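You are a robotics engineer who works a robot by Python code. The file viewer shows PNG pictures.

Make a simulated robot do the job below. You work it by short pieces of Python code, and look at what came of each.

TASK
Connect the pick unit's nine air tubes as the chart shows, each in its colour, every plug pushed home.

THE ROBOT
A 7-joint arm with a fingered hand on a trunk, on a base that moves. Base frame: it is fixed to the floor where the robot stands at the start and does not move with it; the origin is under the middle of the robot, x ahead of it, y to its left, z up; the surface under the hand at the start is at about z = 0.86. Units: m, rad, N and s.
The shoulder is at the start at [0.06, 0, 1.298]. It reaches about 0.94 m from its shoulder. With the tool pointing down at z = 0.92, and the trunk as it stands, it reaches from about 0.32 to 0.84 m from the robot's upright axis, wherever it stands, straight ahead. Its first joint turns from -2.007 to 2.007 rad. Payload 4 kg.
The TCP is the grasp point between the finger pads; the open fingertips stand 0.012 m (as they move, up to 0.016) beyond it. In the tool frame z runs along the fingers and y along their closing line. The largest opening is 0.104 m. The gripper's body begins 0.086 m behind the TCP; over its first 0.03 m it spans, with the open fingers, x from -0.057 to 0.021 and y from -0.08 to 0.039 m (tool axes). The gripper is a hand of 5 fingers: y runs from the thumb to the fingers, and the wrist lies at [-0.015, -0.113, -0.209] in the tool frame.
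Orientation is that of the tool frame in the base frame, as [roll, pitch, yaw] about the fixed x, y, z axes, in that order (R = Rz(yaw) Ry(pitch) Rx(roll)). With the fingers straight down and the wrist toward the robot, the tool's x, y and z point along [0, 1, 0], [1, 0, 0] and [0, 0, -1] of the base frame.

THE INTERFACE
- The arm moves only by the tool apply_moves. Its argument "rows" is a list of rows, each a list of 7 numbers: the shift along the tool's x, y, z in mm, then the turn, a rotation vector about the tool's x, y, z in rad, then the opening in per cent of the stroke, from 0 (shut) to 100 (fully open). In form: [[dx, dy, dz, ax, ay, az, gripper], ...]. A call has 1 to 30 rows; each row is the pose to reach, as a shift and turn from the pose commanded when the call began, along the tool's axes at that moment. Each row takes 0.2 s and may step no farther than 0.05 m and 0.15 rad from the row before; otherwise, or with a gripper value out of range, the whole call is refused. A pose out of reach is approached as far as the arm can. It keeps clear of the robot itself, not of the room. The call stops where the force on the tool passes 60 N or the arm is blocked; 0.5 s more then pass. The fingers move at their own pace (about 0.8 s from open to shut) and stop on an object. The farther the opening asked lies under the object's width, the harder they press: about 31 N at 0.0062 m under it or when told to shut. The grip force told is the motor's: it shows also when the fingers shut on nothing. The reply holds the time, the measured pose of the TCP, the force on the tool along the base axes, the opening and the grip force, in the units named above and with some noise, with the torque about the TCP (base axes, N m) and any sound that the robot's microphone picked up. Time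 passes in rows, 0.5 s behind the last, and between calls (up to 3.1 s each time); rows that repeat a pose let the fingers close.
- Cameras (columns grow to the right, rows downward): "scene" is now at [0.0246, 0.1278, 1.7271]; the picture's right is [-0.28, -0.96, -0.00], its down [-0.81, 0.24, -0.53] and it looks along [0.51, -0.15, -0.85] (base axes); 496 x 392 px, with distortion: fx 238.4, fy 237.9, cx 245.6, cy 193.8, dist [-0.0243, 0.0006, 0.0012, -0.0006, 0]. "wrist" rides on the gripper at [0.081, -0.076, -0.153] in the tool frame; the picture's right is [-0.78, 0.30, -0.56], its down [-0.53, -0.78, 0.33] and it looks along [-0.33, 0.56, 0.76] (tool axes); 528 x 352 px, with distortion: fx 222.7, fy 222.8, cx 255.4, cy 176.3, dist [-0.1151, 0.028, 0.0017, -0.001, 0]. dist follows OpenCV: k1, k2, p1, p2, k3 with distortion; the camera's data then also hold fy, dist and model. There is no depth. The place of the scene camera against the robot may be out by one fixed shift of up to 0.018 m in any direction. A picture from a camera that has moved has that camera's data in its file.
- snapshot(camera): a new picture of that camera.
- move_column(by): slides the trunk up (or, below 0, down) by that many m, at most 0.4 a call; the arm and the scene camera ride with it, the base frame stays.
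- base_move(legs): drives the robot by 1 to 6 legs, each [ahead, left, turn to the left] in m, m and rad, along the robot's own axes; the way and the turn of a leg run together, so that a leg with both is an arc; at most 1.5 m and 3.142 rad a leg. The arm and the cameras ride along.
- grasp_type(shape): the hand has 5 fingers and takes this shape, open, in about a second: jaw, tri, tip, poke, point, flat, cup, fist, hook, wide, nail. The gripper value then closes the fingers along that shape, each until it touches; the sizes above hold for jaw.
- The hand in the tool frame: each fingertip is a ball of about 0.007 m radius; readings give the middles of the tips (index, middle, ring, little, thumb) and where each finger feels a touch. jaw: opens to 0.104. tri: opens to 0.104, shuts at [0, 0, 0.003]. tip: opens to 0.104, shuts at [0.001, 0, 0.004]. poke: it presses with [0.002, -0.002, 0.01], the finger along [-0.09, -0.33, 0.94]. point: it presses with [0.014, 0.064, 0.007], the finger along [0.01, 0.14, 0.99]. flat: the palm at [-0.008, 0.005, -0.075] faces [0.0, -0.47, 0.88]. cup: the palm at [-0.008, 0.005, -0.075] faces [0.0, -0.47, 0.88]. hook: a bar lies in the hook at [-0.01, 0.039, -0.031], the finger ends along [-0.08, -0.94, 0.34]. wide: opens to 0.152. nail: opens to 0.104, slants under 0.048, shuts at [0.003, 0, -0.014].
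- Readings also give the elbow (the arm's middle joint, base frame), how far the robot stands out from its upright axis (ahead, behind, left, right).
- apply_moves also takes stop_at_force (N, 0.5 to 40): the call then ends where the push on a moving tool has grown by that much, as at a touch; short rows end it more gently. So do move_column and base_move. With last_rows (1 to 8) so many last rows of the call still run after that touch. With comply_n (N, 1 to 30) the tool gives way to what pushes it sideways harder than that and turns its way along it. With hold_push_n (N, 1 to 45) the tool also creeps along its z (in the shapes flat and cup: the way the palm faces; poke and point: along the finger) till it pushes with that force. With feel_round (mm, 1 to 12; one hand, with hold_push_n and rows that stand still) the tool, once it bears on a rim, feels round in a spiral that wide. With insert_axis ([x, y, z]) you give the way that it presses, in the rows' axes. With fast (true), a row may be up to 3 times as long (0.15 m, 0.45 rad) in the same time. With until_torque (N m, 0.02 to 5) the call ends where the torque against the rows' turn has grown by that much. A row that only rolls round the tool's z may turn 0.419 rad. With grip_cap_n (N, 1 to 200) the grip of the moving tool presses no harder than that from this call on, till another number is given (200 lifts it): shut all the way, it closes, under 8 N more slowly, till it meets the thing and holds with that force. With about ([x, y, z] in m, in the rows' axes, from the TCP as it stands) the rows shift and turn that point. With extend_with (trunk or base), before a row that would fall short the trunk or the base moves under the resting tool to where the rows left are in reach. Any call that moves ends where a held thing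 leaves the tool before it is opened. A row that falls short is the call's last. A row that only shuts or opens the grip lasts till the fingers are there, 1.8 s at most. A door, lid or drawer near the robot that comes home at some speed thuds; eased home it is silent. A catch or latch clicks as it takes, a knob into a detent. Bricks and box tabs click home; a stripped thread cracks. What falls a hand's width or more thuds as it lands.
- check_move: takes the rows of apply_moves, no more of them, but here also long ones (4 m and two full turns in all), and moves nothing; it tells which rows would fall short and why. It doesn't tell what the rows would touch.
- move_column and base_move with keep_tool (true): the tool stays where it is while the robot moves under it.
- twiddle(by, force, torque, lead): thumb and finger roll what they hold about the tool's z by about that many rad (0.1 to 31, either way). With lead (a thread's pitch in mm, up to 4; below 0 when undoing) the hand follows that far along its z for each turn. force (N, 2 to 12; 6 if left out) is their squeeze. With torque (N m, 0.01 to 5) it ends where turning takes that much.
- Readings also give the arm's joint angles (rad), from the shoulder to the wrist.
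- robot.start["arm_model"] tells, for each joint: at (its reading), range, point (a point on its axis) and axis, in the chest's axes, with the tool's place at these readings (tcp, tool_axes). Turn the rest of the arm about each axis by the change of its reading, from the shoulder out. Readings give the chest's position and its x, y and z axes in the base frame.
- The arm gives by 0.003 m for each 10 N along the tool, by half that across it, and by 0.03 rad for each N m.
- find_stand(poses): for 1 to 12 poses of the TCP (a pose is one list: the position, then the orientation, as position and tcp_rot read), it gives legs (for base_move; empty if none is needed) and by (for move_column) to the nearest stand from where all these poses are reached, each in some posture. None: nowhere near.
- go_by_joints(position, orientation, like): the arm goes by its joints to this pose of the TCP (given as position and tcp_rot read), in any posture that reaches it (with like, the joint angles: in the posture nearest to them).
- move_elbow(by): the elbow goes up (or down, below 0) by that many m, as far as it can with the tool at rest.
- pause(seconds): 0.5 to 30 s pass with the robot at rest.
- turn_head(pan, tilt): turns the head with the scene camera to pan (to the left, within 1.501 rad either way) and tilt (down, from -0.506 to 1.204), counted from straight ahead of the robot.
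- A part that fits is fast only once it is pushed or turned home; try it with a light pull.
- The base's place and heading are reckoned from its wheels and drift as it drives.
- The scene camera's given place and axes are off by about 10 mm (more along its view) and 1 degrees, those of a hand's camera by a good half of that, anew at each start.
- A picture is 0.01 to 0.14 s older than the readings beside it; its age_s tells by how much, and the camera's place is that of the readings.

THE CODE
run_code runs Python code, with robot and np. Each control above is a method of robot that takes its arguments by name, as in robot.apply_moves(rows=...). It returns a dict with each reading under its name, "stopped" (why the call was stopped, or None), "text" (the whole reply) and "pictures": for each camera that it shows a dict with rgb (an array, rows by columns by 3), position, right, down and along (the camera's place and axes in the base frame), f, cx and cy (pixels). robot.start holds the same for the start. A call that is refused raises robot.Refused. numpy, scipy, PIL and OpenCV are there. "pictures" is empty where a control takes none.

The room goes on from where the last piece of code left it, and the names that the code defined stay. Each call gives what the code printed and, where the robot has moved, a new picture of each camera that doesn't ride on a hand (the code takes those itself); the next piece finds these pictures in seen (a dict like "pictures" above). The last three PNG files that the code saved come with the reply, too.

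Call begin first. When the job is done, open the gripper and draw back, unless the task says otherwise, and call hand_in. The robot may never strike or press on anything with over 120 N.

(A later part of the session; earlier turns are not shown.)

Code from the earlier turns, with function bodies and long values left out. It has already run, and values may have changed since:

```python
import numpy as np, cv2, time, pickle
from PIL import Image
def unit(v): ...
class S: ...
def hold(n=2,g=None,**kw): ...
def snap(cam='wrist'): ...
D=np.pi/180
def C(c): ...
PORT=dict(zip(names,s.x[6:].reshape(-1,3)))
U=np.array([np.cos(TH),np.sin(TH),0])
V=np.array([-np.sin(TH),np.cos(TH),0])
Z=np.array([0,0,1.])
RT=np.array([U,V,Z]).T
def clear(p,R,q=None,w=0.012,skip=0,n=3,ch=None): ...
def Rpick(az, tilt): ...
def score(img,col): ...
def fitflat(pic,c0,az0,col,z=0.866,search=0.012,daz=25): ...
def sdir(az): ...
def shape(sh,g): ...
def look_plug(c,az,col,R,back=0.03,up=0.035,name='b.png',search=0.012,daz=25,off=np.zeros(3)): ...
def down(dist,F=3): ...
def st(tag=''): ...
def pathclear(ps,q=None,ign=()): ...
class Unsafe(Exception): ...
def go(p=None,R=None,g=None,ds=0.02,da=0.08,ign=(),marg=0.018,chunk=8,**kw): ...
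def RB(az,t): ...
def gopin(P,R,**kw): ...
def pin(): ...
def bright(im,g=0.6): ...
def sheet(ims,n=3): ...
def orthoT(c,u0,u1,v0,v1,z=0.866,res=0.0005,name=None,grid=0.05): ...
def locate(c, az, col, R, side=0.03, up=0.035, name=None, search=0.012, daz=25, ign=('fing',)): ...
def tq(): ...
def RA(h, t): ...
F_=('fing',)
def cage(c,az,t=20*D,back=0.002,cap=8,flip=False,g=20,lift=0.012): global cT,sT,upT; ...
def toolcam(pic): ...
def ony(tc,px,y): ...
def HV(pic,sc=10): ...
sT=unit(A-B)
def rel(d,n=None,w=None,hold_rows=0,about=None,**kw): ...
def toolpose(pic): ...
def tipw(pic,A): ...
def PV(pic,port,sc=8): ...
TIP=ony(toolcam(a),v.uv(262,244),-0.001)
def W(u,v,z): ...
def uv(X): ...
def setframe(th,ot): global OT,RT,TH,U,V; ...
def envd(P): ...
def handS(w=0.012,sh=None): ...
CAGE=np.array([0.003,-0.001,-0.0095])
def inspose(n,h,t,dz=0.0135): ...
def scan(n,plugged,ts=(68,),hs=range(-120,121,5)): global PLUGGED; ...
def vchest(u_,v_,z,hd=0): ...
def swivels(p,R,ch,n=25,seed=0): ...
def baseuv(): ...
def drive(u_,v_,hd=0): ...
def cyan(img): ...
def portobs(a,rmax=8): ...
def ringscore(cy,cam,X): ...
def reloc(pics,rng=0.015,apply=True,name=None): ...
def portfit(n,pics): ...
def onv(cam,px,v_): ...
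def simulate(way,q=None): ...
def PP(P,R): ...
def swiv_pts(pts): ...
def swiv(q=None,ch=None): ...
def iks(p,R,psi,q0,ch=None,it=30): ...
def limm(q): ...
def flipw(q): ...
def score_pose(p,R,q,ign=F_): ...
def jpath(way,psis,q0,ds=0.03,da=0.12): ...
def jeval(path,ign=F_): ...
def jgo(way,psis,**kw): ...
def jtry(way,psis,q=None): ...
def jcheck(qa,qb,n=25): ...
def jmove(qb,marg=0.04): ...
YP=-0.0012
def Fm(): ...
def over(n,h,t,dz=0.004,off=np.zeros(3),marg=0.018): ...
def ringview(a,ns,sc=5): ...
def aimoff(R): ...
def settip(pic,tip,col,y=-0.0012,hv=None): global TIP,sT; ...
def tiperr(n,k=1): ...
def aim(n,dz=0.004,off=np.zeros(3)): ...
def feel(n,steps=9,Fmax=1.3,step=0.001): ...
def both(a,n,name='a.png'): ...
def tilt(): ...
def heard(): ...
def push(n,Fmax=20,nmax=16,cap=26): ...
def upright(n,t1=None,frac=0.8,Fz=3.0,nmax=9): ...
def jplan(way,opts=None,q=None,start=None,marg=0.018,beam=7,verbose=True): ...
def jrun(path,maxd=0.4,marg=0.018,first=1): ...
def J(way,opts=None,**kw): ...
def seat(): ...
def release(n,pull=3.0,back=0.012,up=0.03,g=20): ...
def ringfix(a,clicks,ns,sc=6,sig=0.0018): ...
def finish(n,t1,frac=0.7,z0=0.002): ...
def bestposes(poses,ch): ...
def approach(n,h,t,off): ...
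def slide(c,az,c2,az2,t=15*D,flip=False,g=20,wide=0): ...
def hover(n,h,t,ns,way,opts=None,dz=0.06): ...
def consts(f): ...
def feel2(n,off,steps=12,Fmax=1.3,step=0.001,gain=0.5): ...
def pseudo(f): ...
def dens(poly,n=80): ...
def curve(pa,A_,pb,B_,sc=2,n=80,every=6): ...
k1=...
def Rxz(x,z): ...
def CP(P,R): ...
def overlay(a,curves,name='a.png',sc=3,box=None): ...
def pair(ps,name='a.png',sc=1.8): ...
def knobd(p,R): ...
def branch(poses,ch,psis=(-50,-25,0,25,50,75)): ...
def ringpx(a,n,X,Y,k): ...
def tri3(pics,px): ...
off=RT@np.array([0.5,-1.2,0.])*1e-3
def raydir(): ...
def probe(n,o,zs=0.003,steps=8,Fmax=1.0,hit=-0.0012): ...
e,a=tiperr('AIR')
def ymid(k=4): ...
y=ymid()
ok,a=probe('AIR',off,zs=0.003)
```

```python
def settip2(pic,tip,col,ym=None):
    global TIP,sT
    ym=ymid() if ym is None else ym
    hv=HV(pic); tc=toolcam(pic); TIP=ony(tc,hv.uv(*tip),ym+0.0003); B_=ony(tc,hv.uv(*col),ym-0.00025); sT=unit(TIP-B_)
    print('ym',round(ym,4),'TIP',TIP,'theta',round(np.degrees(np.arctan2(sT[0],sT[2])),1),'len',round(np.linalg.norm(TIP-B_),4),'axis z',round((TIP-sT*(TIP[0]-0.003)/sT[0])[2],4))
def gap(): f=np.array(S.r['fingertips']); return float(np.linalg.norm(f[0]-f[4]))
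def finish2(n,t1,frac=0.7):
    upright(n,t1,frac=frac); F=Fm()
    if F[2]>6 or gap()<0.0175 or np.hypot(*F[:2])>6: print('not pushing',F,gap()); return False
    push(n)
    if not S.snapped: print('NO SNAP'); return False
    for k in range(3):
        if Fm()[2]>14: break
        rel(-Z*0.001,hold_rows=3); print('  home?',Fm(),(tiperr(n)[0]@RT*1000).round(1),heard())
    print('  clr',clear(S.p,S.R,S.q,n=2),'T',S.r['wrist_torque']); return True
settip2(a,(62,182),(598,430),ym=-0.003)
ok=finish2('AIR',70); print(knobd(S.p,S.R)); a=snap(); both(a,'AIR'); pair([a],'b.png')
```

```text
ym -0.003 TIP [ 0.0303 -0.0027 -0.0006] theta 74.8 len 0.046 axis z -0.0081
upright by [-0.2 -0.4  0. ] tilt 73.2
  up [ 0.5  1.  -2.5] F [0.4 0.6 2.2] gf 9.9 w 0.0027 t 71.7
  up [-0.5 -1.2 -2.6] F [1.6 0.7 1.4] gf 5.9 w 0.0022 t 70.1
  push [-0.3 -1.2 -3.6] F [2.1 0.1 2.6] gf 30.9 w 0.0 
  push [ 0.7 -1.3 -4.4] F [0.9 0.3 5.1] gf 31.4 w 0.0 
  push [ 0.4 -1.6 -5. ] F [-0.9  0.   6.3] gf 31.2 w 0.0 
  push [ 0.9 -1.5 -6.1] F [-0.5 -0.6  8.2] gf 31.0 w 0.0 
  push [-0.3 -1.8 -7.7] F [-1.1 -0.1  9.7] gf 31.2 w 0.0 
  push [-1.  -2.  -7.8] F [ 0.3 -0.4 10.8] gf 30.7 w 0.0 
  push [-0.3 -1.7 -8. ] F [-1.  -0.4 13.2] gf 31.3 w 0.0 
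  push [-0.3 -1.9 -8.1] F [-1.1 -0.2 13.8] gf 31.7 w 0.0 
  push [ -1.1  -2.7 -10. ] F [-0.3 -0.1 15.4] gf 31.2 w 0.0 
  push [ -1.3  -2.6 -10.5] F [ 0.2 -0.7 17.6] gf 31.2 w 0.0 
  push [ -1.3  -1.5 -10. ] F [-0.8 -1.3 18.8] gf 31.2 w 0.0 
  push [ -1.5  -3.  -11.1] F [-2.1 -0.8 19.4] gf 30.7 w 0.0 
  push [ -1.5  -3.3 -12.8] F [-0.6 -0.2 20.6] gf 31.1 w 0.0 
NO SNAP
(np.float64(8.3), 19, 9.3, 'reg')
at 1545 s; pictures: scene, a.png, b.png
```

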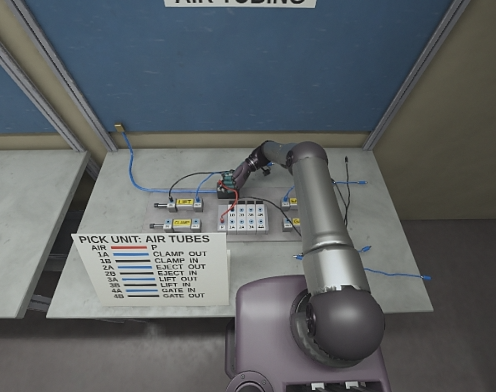

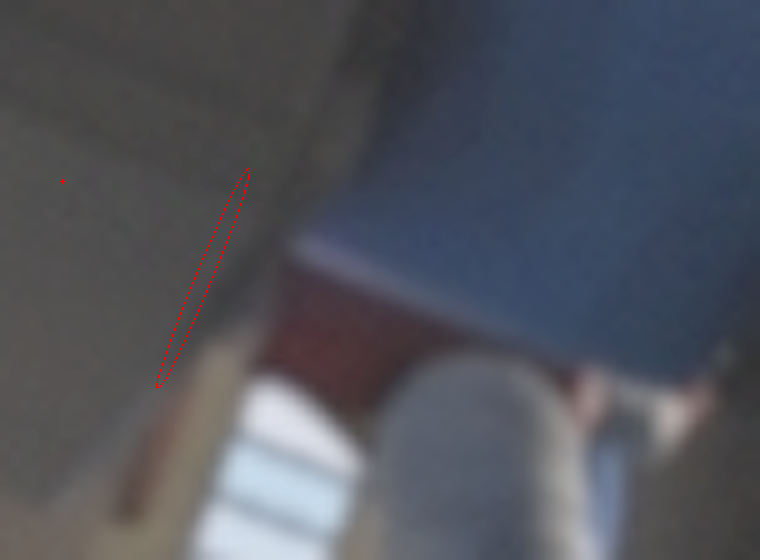

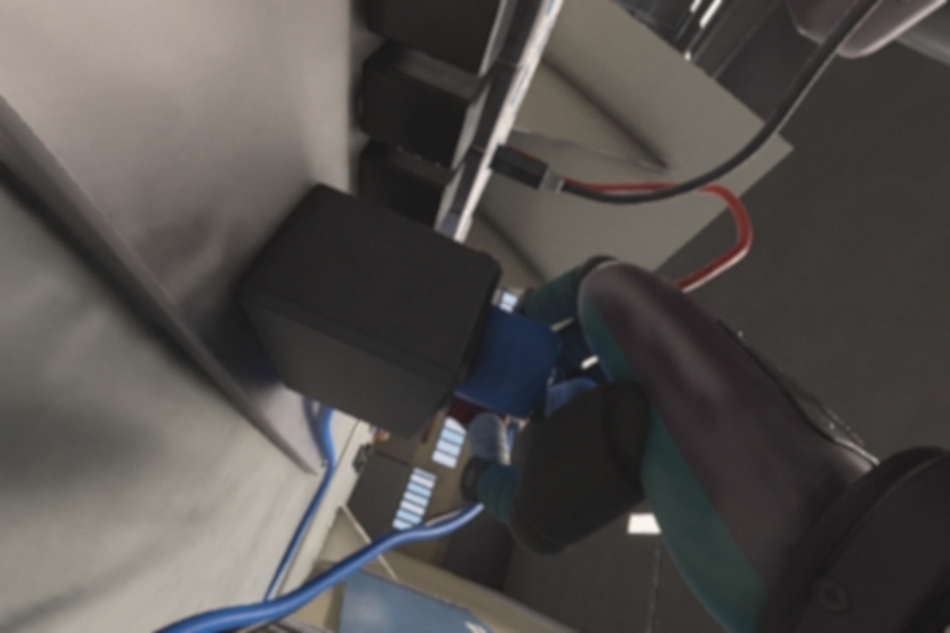

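```python
hold(4); print(S.r['mean force'],S.r['wrist_torque'],S.r['fingertips'],S.r['touch'],gap())
F=np.array(S.r['mean force']); T=np.array(S.r['wrist_torque']); r=np.cross(F,T)/(F@F); print('lever table',(r@RT*1000).round(1),'tool',(S.R.T@r*1000).round(1))
print(((S.p-PORT['AIR']-off)@RT*1000).round(1), tilt())
```

```text
[-0.88, -0.27, 20.71] [-0.17, 0.02, 0.01] [[0.0039, 0.0071, -0.0119], [-0.0088, -0.0031, -0.0593], [-0.0245, -0.0043, -0.0653], [-0.0372, -0.0049, -0.0705], [-0.0039, -0.012, -0.0142]] [[0.0015, 0.0024, -0.0082], None, None, None, [-0.0027, -0.0082, -0.0084]] 0.02075909439257888
lever table [-2.3 -7.9 -0.1] tool [ 2.8  1.8 -7.5]
[-4.6  9.4 16.1] 70.30307225384504
at 1546 s; pictures: scene
```

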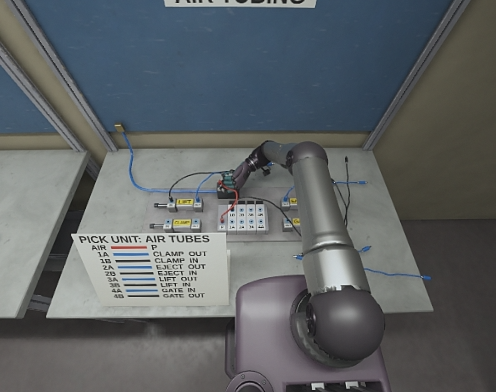

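```python
def lever():
    hold(3); F=np.array(S.r['mean force']); T=np.array(S.r['wrist_torque']); f=np.array(S.r['fingertips'])
    r=np.cross(F,T)/(F@F); return 'F %s lever(tool) %s tcp %s thumb %s idx %s %s'%((F@RT).round(1),(S.R.T@r*1000).round(1),((S.p-PORT[S.n]-off)@RT*1000).round(1),(f[4]*1000).round(1),(f[0]*1000).round(1),heard())
S.n='AIR'
for k in range(3): rel(Z*0.002,hold_rows=2); print(lever())
for k in range(3): rel(U*0.001,hold_rows=2); print(lever())
a=snap(); both(a,'AIR')
```

```text
F [-0.2 -1.4 18.6] lever(tool) [ 2.3  2.  -5.2] tcp [-4.7  9.5 16.1] thumb [ -3.  -12.2 -13.9] idx [  3.9   7.1 -11.9] []
F [ 1.   0.4 11.4] lever(tool) [ 1.7  2.2 -5.9] tcp [-4.7  9.4 16.3] thumb [ -3.  -12.2 -13.9] idx [  3.9   7.1 -11.9] []
F [2.8 0.5 6.6] lever(tool) [-0.4  1.1 -0.6] tcp [-4.9  9.3 16.5] thumb [ -3.  -12.2 -13.9] idx [  3.9   7.1 -11.9] []
F [1.3 0.1 4.3] lever(tool) [-1.4  6.  -1.9] tcp [-4. 10. 15.] thumb [ -3.  -12.2 -13.9] idx [  3.9   7.1 -11.9] []
F [-1.5  0.   6.7] lever(tool) [ 2.6  6.  -2.9] tcp [-3.8 10.  15. ] thumb [ -3.  -12.2 -13.9] idx [  3.9   7.1 -11.9] []
F [-4.1 -1.   9.5] lever(tool) [ 7.1  7.2 -7.1] tcp [-3.9  9.6 16.5] thumb [ -3.  -12.2 -13.9] idx [  3.9   7.1 -11.9] []
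at 1554 s; pictures: scene, a.png
```

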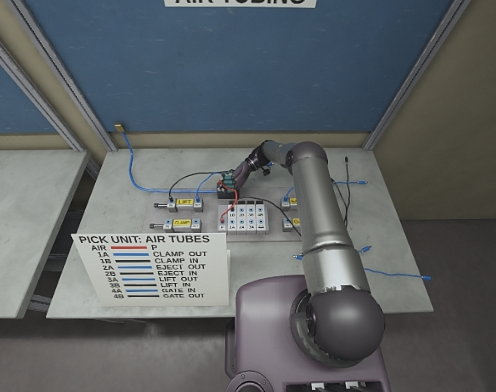

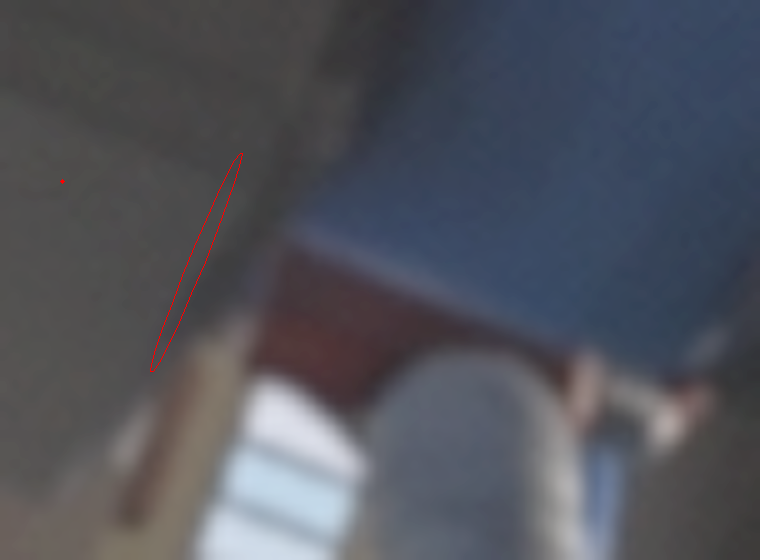

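```python
def push2(n,Fmax=28,nmax=16,bias=(0,0),wig=0.0006):
    S.snapped=False; bias=RT@np.r_[bias,0.]
    for k in range(nmax):
        F=Fm(); lat=np.clip((F-bias)[:2]*0.0003,-0.0008,0.0008); w=wig*(U if k%2 else V)
        rel(np.r_[lat,-0.0008]+w,n=1,hold_rows=0); hd=heard()
        rel(-2*w,n=1,hold_rows=0); hd+=heard(); rel(w-Z*0.0005,n=1,hold_rows=3); hd+=heard(); F=Fm(); T=np.array(S.r['wrist_torque'])
        print('  push',((S.p-PORT[n])@RT*1000).round(1),'F',(F@RT).round(1),'T',(T@RT).round(2),'thumb x',S.r['fingertips'][4][0],hd)
        if any('snap' in h for h in hd): S.snapped=True
        if S.snapped or F[2]>Fmax or np.hypot(*F[:2])>8 or S.r['stopped']: break
push2('AIR',bias=(-3,0)); a=snap(); both(a,'AIR'); print(knobd(S.p,S.R))
```

```text
push [-3.3  8.1 16.4] F [-3.1  0.7 10.8] T [-0.05  0.07 -0.01] thumb x -0.003 []
  push [-3.3  8.1 16. ] F [-3.8 -0.2 16.2] T [-0.1   0.03  0.01] thumb x -0.003 []
  push [-3.4  7.3 15.9] F [-3.5 -0.1 16.7] T [-0.1   0.1  -0.04] thumb x -0.003 []
  push [-4.   7.2 14.8] F [-3.4  0.  20.8] T [-0.1   0.07 -0.02] thumb x -0.003 []
  push [-4.   7.2 14.5] F [-2.9 -1.4 21.5] T [-0.19  0.11 -0.05] thumb x -0.003 []
  push [-2.5  7.4 11.7] F [-3.8 -0.  21.8] T [-0.15  0.1  -0.04] thumb x -0.0039 []
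  push [-3.9  7.  11.7] F [-3.5 -0.6 18.3] T [-0.14  0.19  0.04] thumb x -0.0039 []
  push [-3.5  7.9  9.5] F [-1.8 -0.1 17.9] T [-0.1   0.12 -0.02] thumb x -0.0039 ['heard: snap']
(np.float64(4.3), 50, 2.8, 'reg')
at 1569 s; pictures: scene, a.png
```

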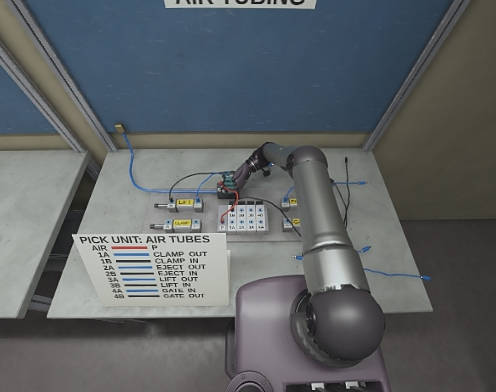

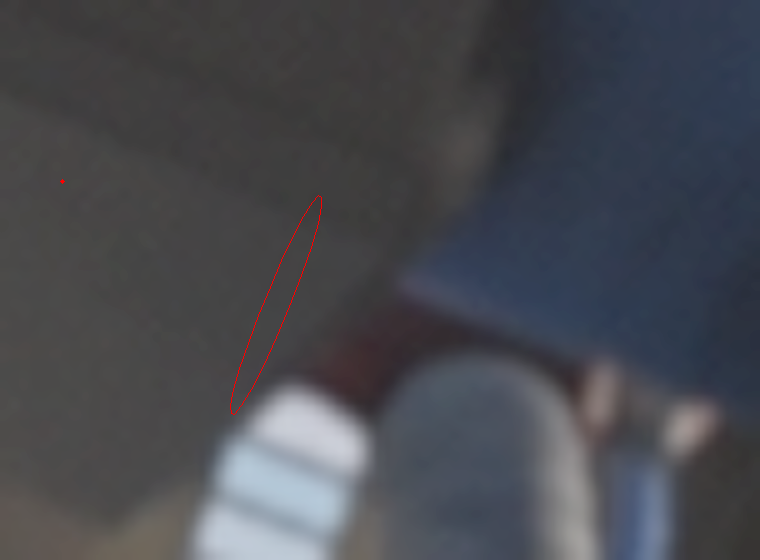

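```python
ok=release('AIR',back=0.012,up=0.032); print(ok,knobd(S.p,S.R)); b=snap()
hh=unit(S.R[:,2]*[1,1,0]); rel(-hh*0.025+Z*0.012,n=5); st(); rel(-hh*0.02+Z*0.03,n=5); st(); a=snap(); pair([b,a])
```

```text
pull [ 0.32  0.85 -6.43] steps 4 tip [  0.2  -4.4 -16.8]
released uv [0.7823 0.1389 0.9812] F [0.2, 0.7, -1.0] w 0.0214 gf 0.2 touch None stop None
True (np.float64(22.3), 11, 16.0, 'plugAIR')
 uv [0.7803 0.1135 0.9921] F [0.5, 0.3, 0.0] w 0.0214 gf 0.1 touch None stop None
 uv [0.779  0.0929 1.0207] F [-0.1, 0.5, -0.1] w 0.0214 gf 0.0 touch None stop None
at 1583 s; pictures: scene, a.png
```

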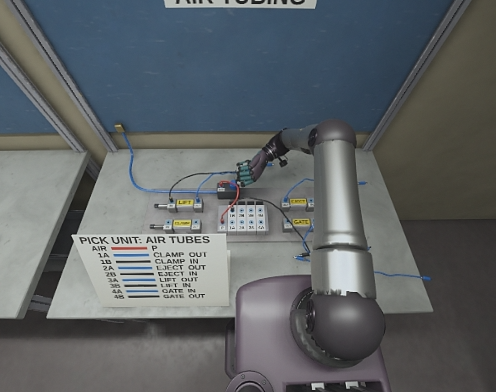

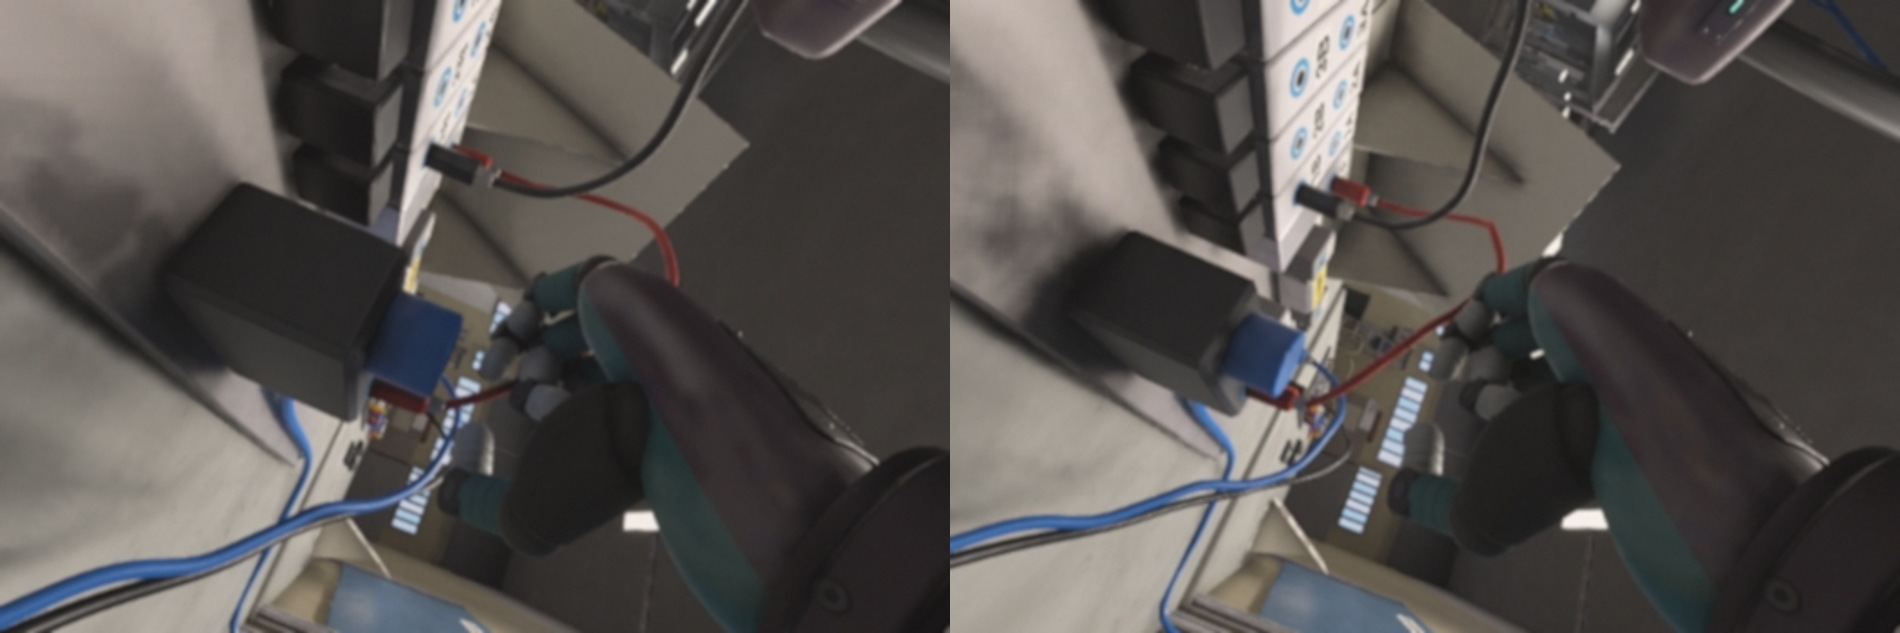

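```python
J([PP(W(0.78,0.03,1.10),RA(80*D,60*D)),PP(W(0.72,-0.10,1.13),Rpick(215*D,-5*D)),PP(W(0.70,-0.20,1.13),Rpick(150*D,0))])
drive(0.04,-0.10); hold(2); st(); b=snap(); reloc([b])
J([PP(W(0.52,-0.30,1.10),Rpick(150*D,0))]); hold(3); a=snap(); pair([b,a])
orthoT(C(a),0.33,0.68,-0.45,0.05,res=0.0005,name='b.png')
```

```text
plan psi [ 12.   0. -25. -25.] clr (0.0958, 'self', '', 0) lim 0.3 q1 [-0.02  0.73 -0.68  1.83 -1.9  -1.2   0.77]
base (array([ 0.033 , -0.1003]), np.float64(0.01255680033664458)) None
 uv [ 0.5181 -0.1964  1.1153] F [0.08, 0.34, 0.31] w 0.0214 gf 0.1 touch None stop None
reloc mm,mm,deg [ 2.3691 -0.9306  0.239 ] score 13.2 [['GO']]
plan psi [-25. -25.] clr (0.1561, 'self', '', 3) lim 0.72 q1 [ 0.3   0.89 -0.57  1.58 -1.99 -1.29  0.72]
at 1595 s; pictures: scene, a.png, b.png
```

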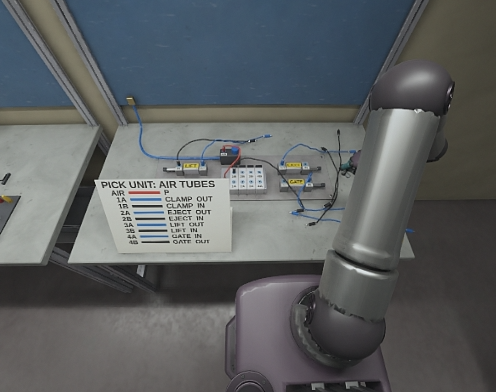

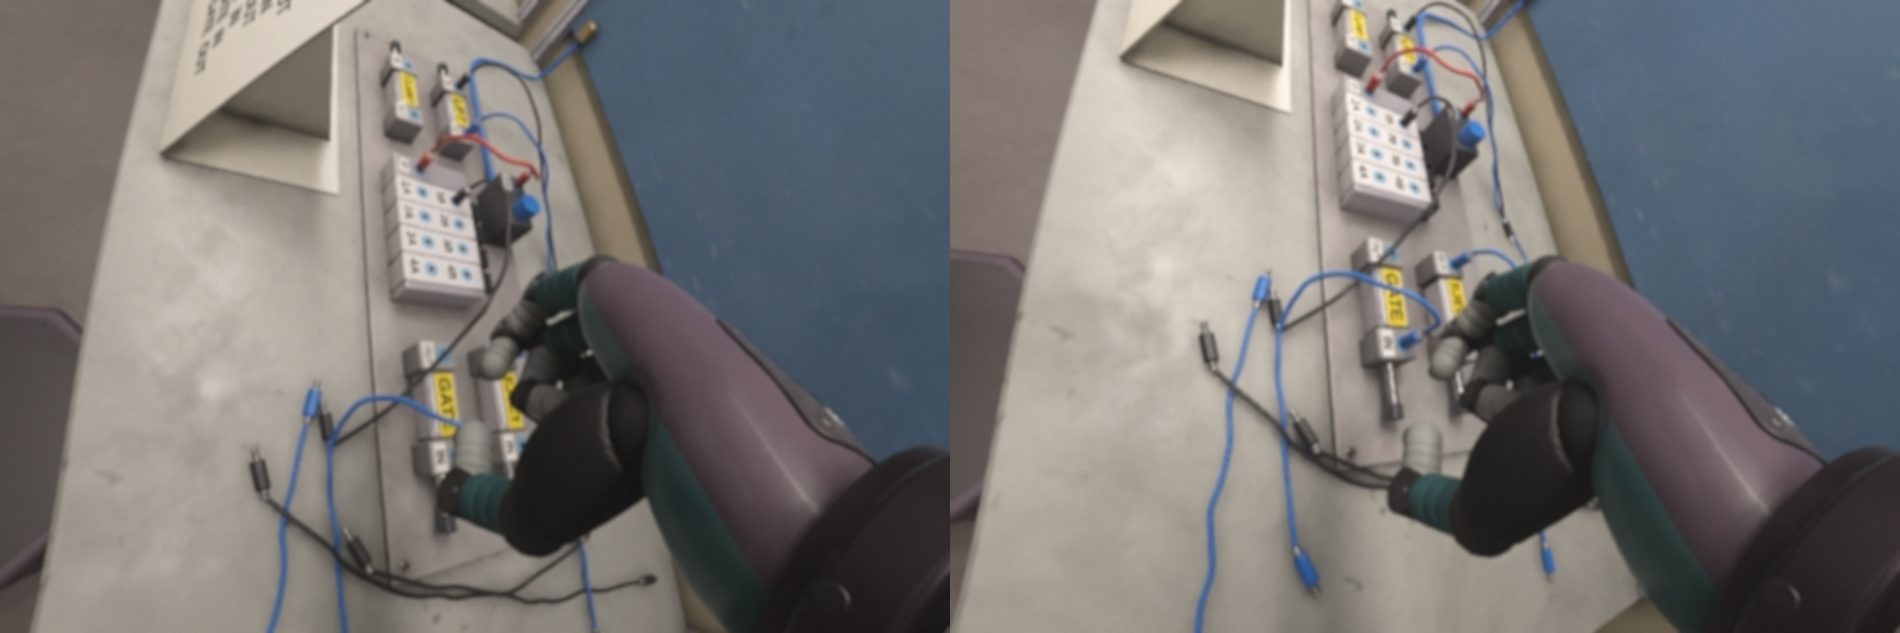

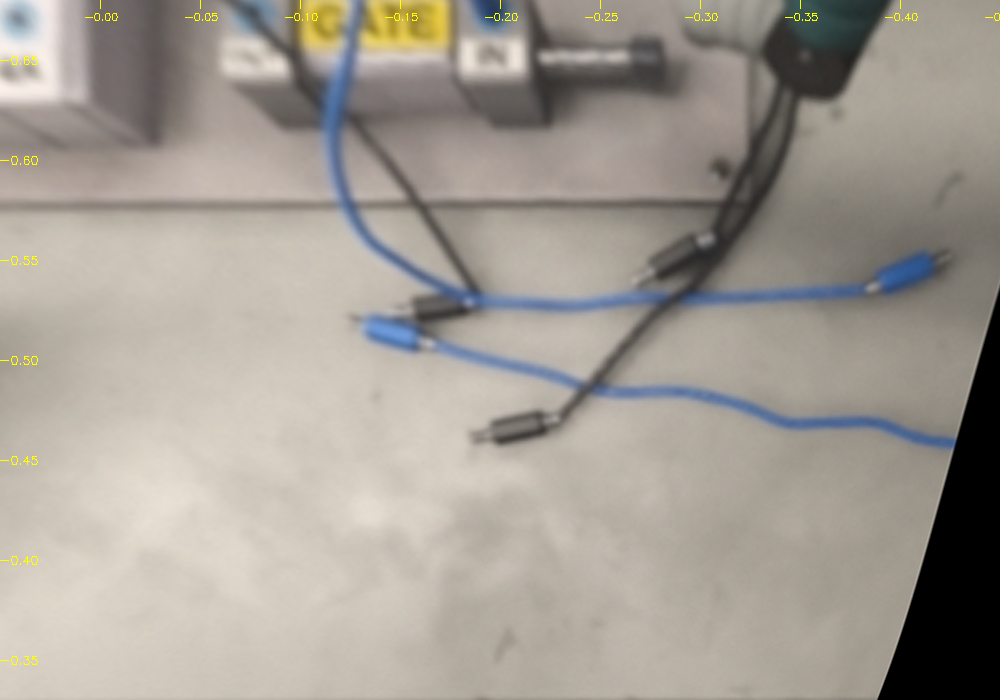

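```python
Rh=Rxz((-0.36,-0.78,-0.5),(0.45,0.35,-0.82)); Ph=W(0.671,-0.053,0.981)
shape('nail',28)
J([PP(W(0.58,-0.17,1.12),Rpick(190*D,-10*D)),CP(Ph-Rh[:,2]*0.07+Z*0.02,Rh),CP(Ph-Rh[:,2]*0.045,Rh)]); hold(3); st()
a4=snap(); reloc([a4]); overlay(a4,[k1])
```

```text
plan psi [-26. -25.   0.   0.] clr (0.1276, 'self', '', 14) lim 0.35 q1 [ 0.15  1.11  0.    1.2  -2.5  -1.18 -0.18]
 uv [ 0.6558 -0.0612  1.0119] F [0.02, 0.21, 0.12] w 0.0291 gf 0.0 touch None stop None
reloc mm,mm,deg [-0.7008  1.7562  0.3559] score 21.0 [['2B', '3A', '3B', '4A', '4B', 'GO']]
at 1603 s; pictures: scene, a.png
```

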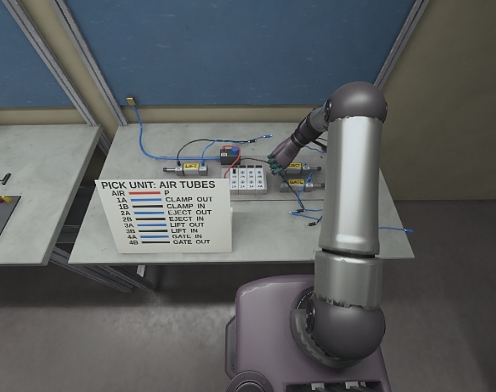

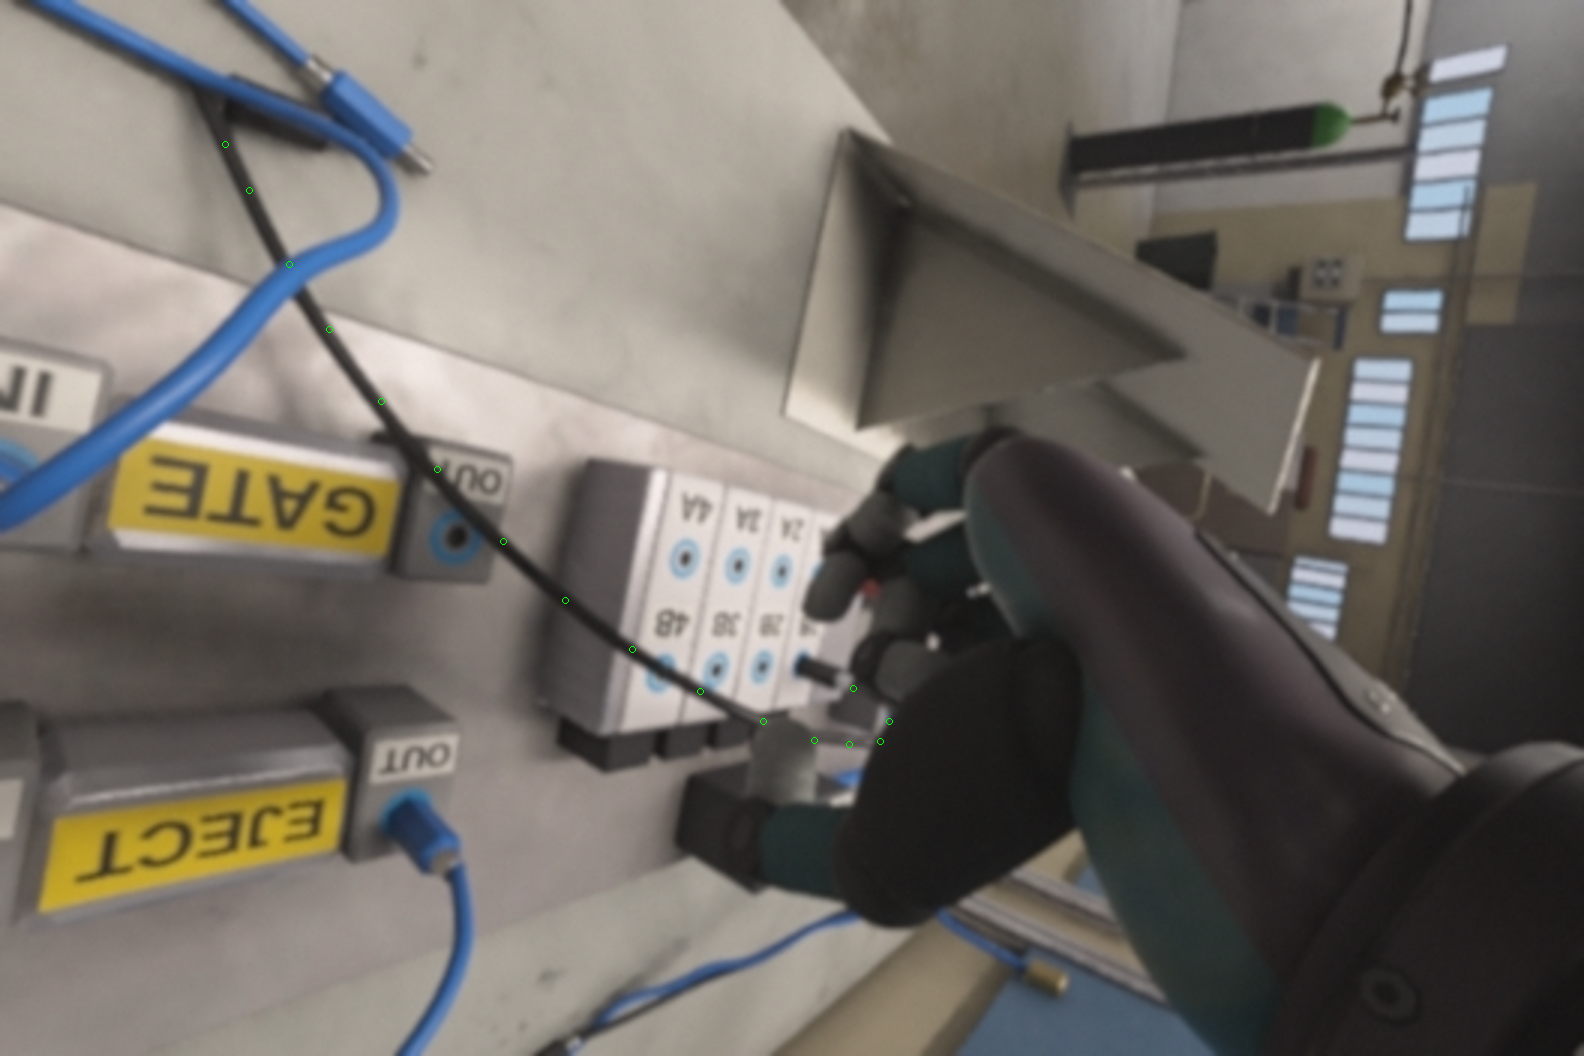

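```python
Ph=W(0.671,-0.053,0.981); Rh=Rxz((-0.36,-0.78,-0.5),(0.45,0.35,-0.82))
go(*CP(Ph+Rh[:,2]*0.004,Rh),ds=0.008,ign=F_,marg=0.012); hold(8,0,grip_cap_n=5); st(); b=snap()
R_=Rxz((-0.45,-0.72,-0.53),(0.4,0.35,-0.84))
go(*CP(W(0.635,-0.005,0.988),R_),ds=0.006,ign=F_,marg=0.015); hold(2); st(); a=snap(); pair([b,a])
```

```text
uv [ 0.6779 -0.047   0.9716] F [0.2, 0.09, -0.01] w 0.0 gf 5.2 touch None stop None
 uv [0.6386 0.0015 0.9823] F [-0.21, 0.28, -0.11] w 0.0 gf 5.7 touch None stop None
at 1611 s; pictures: scene, a.png
```

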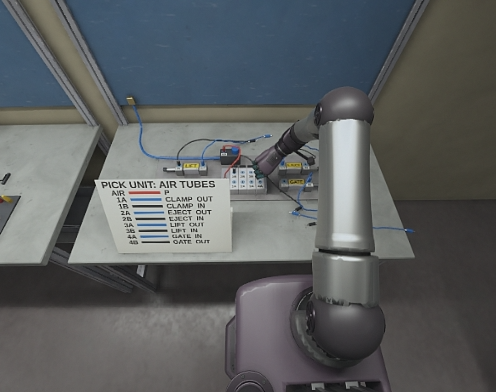

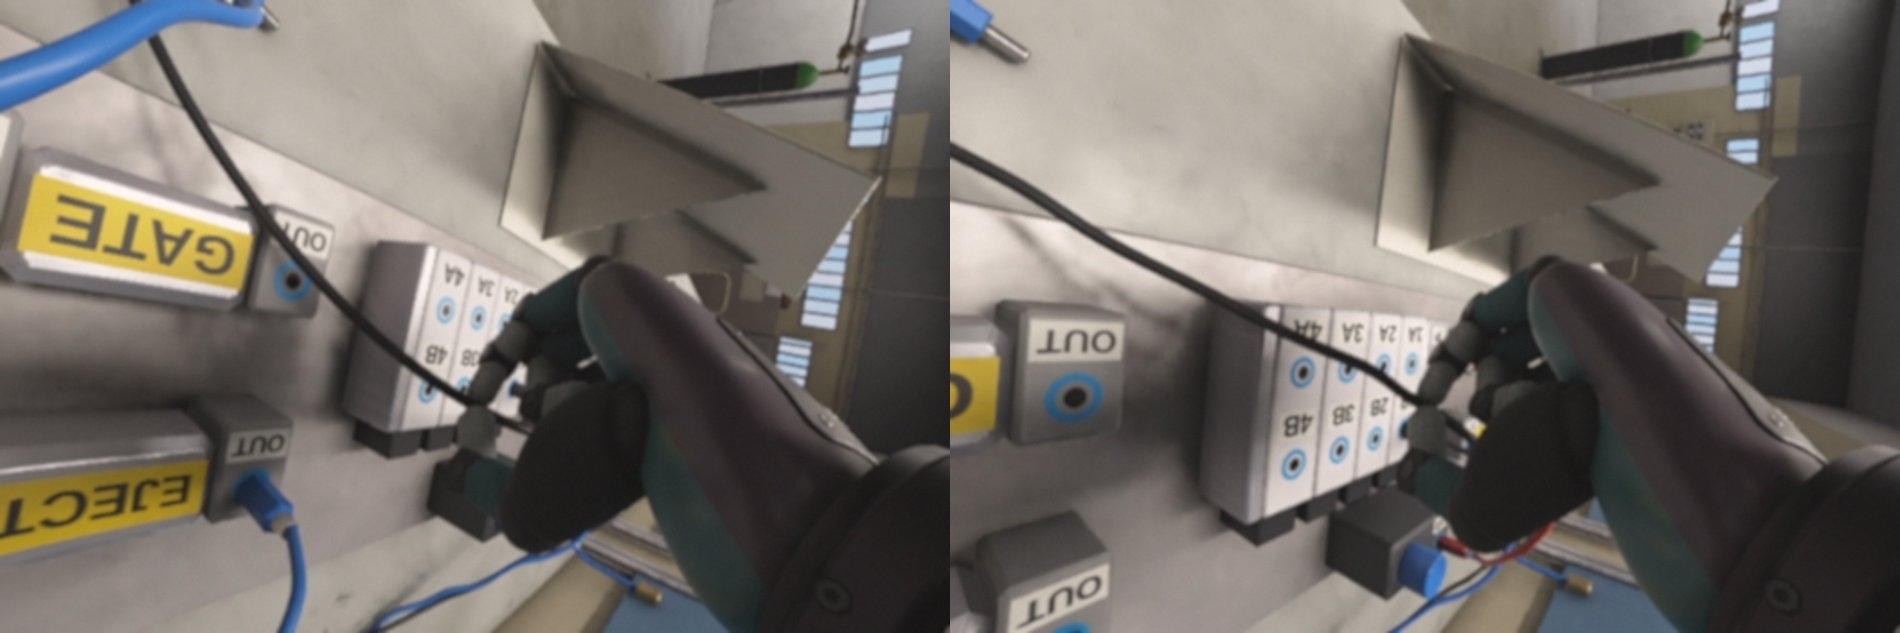

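```python
R_=Rxz((-0.35,-0.6,-0.72),(0.5,0.5,-0.7))
go(*CP(W(0.59,0.03,1.07),R_),ds=0.008,ign=F_,marg=0.02); hold(2); st(); a=snap(); pair([a]); Image.fromarray(snap('scene')['rgb'][140:260,200:380]).resize((900,600),Image.BICUBIC).save('b.png')
```

```text
uv [0.596  0.0383 1.0666] F [-0.09, 0.08, -0.48] w 0.0 gf 5.6 touch None stop None
at 1616 s; pictures: scene, a.png, b.png
```

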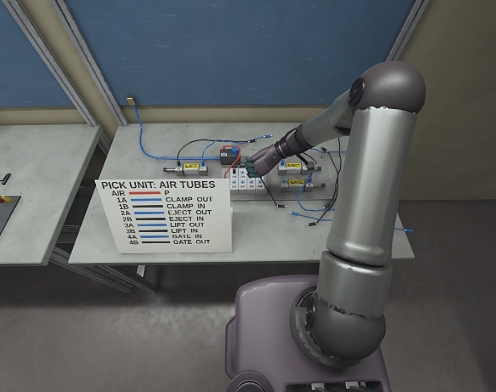

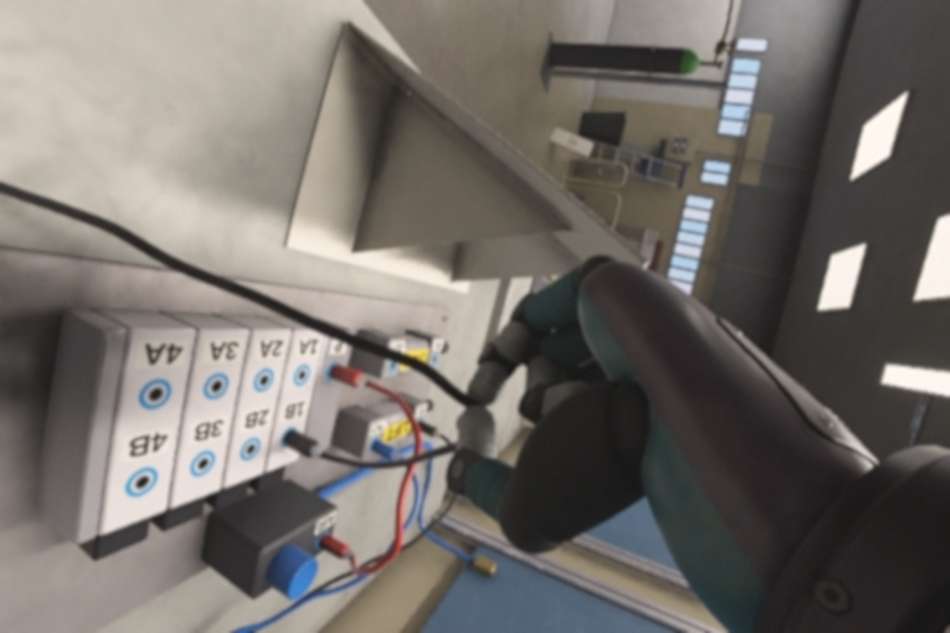

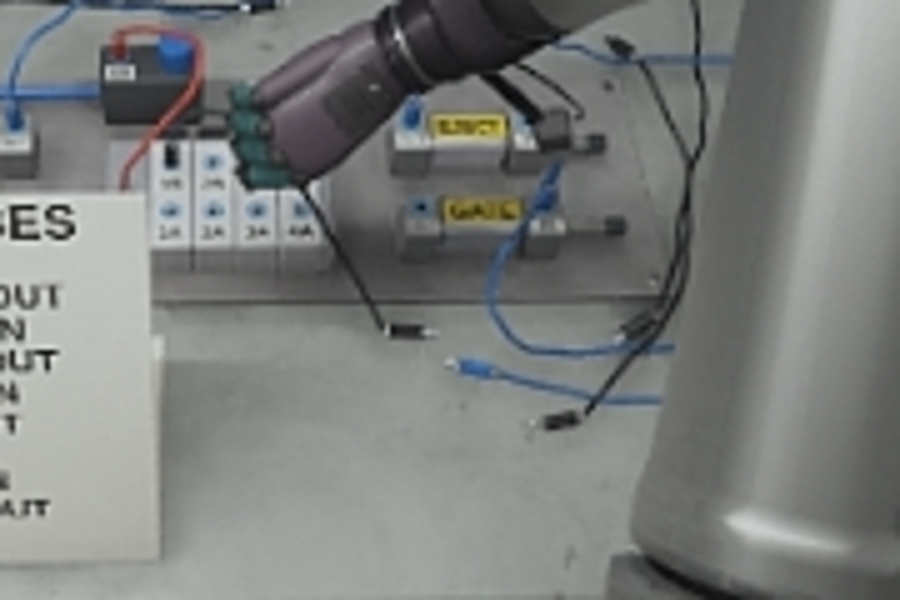

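```python
def scz(name='b.png',box=(200,140,380,260)): Image.fromarray(snap('scene')['rgb']).crop(box).resize(((box[2]-box[0])*5,(box[3]-box[1])*5),Image.BICUBIC).save(name)
R_=Rxz((-0.5,-0.4,-0.77),(0.25,0.75,-0.55))
go(*CP(W(0.535,0.025,1.085),R_),ds=0.006,da=0.04,ign=F_,marg=0.02); hold(3); st(); a=snap(); pair([a]); scz(); print(S.q,swiv()/D)
```

```text
uv [0.5365 0.0351 1.0821] F [0.23, -0.07, 0.14] w 0.0 gf 5.1 touch None stop None
[ 0.305  1.07   0.192  1.51  -2.255 -1.471 -0.363] 9.89868187924945
at 1620 s; pictures: scene, a.png, b.png
```

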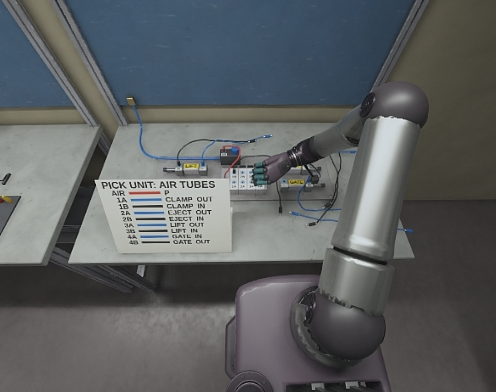

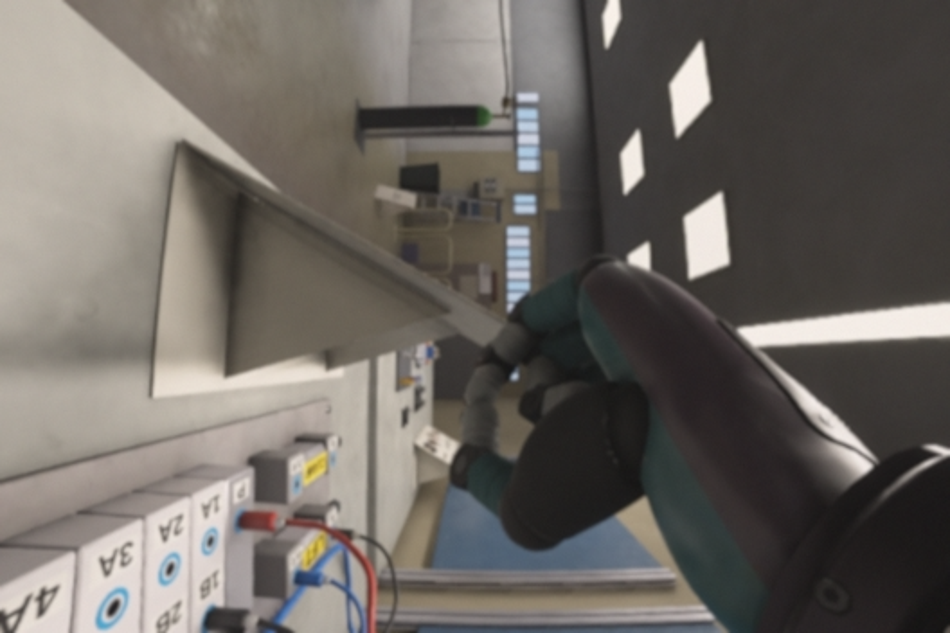

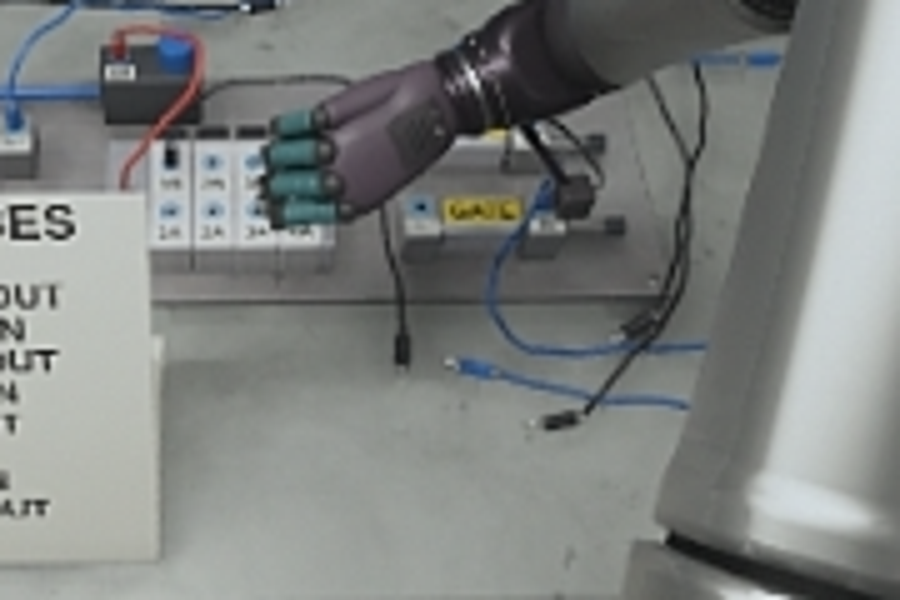

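```python
R=Rpick(180*D,10*D); hold(3,20)
J([PP(W(0.54,-0.02,1.09),Rpick(215*D,-20*D)),PP(W(0.56,-0.08,1.04),R)]); hold(2); a=snap(); pair([a]); orthoT(C(a),0.40,0.66,-0.25,0.08,res=0.0005,name='b.png')
```

```text
plan psi [ 10.   0. -25.] clr (0.0719, 'chart', 'h3', 0) lim 0.52 q1 [-0.13  1.07 -0.5   1.43 -2.07 -1.35  0.81]
at 1627 s; pictures: scene, a.png, b.png
```

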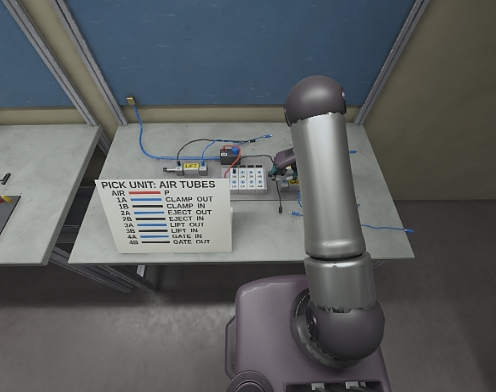

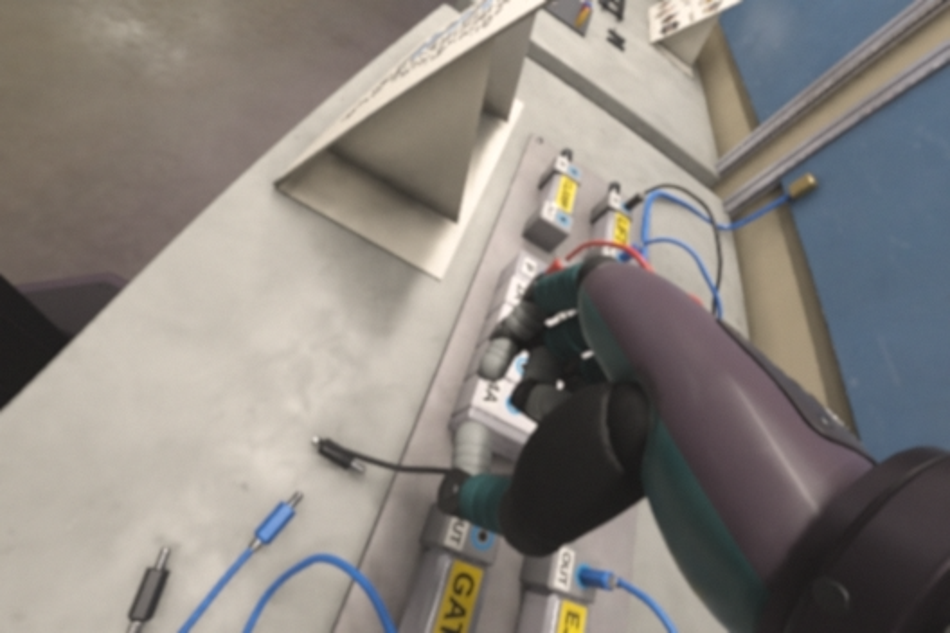

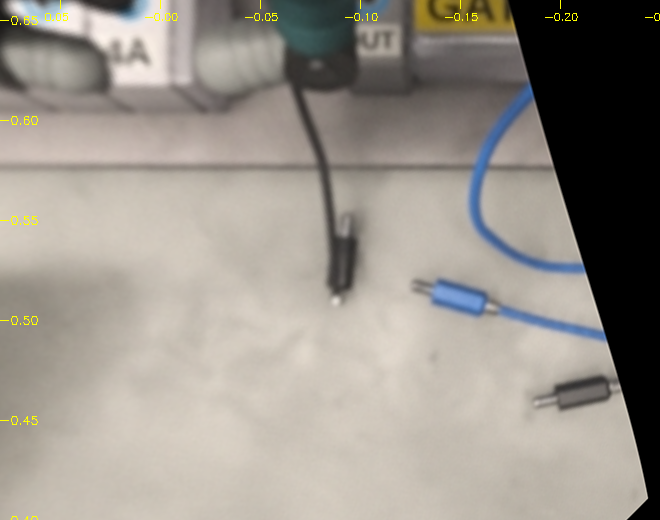

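```python
c=W(0.528,-0.091,0.866); az=-5*D; shape('tip',20)
c,az=locate(c,az,'black',Rpick(175*D,8*D),side=0.01,up=0.09,name='a.png',search=0.006,daz=12)
```

```text
plug uv [ 0.5254 -0.0905  0.866 ] az 1.3 q 0.41
at 1632 s; pictures: scene, a.png
```

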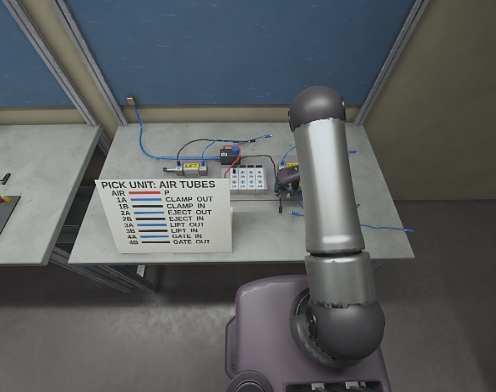

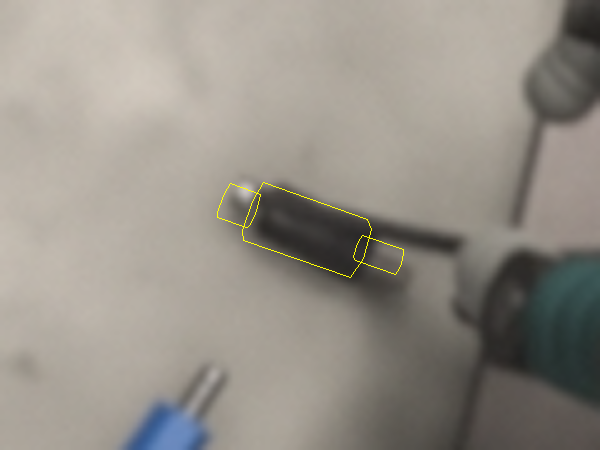

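```python
c=W(0.528,-0.0915,0.866); az=-7*D
slide(c,az,W(0.462,-0.072,0.866),-122*D,t=8*D,flip=True,wide=35)
gopin(pin()+Z*0.05-V*0.03,S.R,ign=F_); hold(2); a=snap(); pair([a]); orthoT(C(a),0.36,0.62,-0.25,0.08,res=0.0005,name='b.png')
```

```text
down: z 0.8727 stopped None
slide uv [ 0.5299 -0.091   0.8734] F [-0.11, 0.59, 1.91] w 0.003 gf 4.0 touch [[0.0002, 0.0042, 0.0065], None, None, None, [-0.0002, -0.01, 0.0061]] stop None
slid uv [ 0.4623 -0.0707  0.8737] F [2.4, 0.0, 3.7] w 0.0028 gf 4.0 touch [[-0.0004, 0.0044, 0.0071], None, None, None, [-0.0011, -0.0068, 0.0067]] stop None
at 1657 s; pictures: scene, a.png, b.png
```

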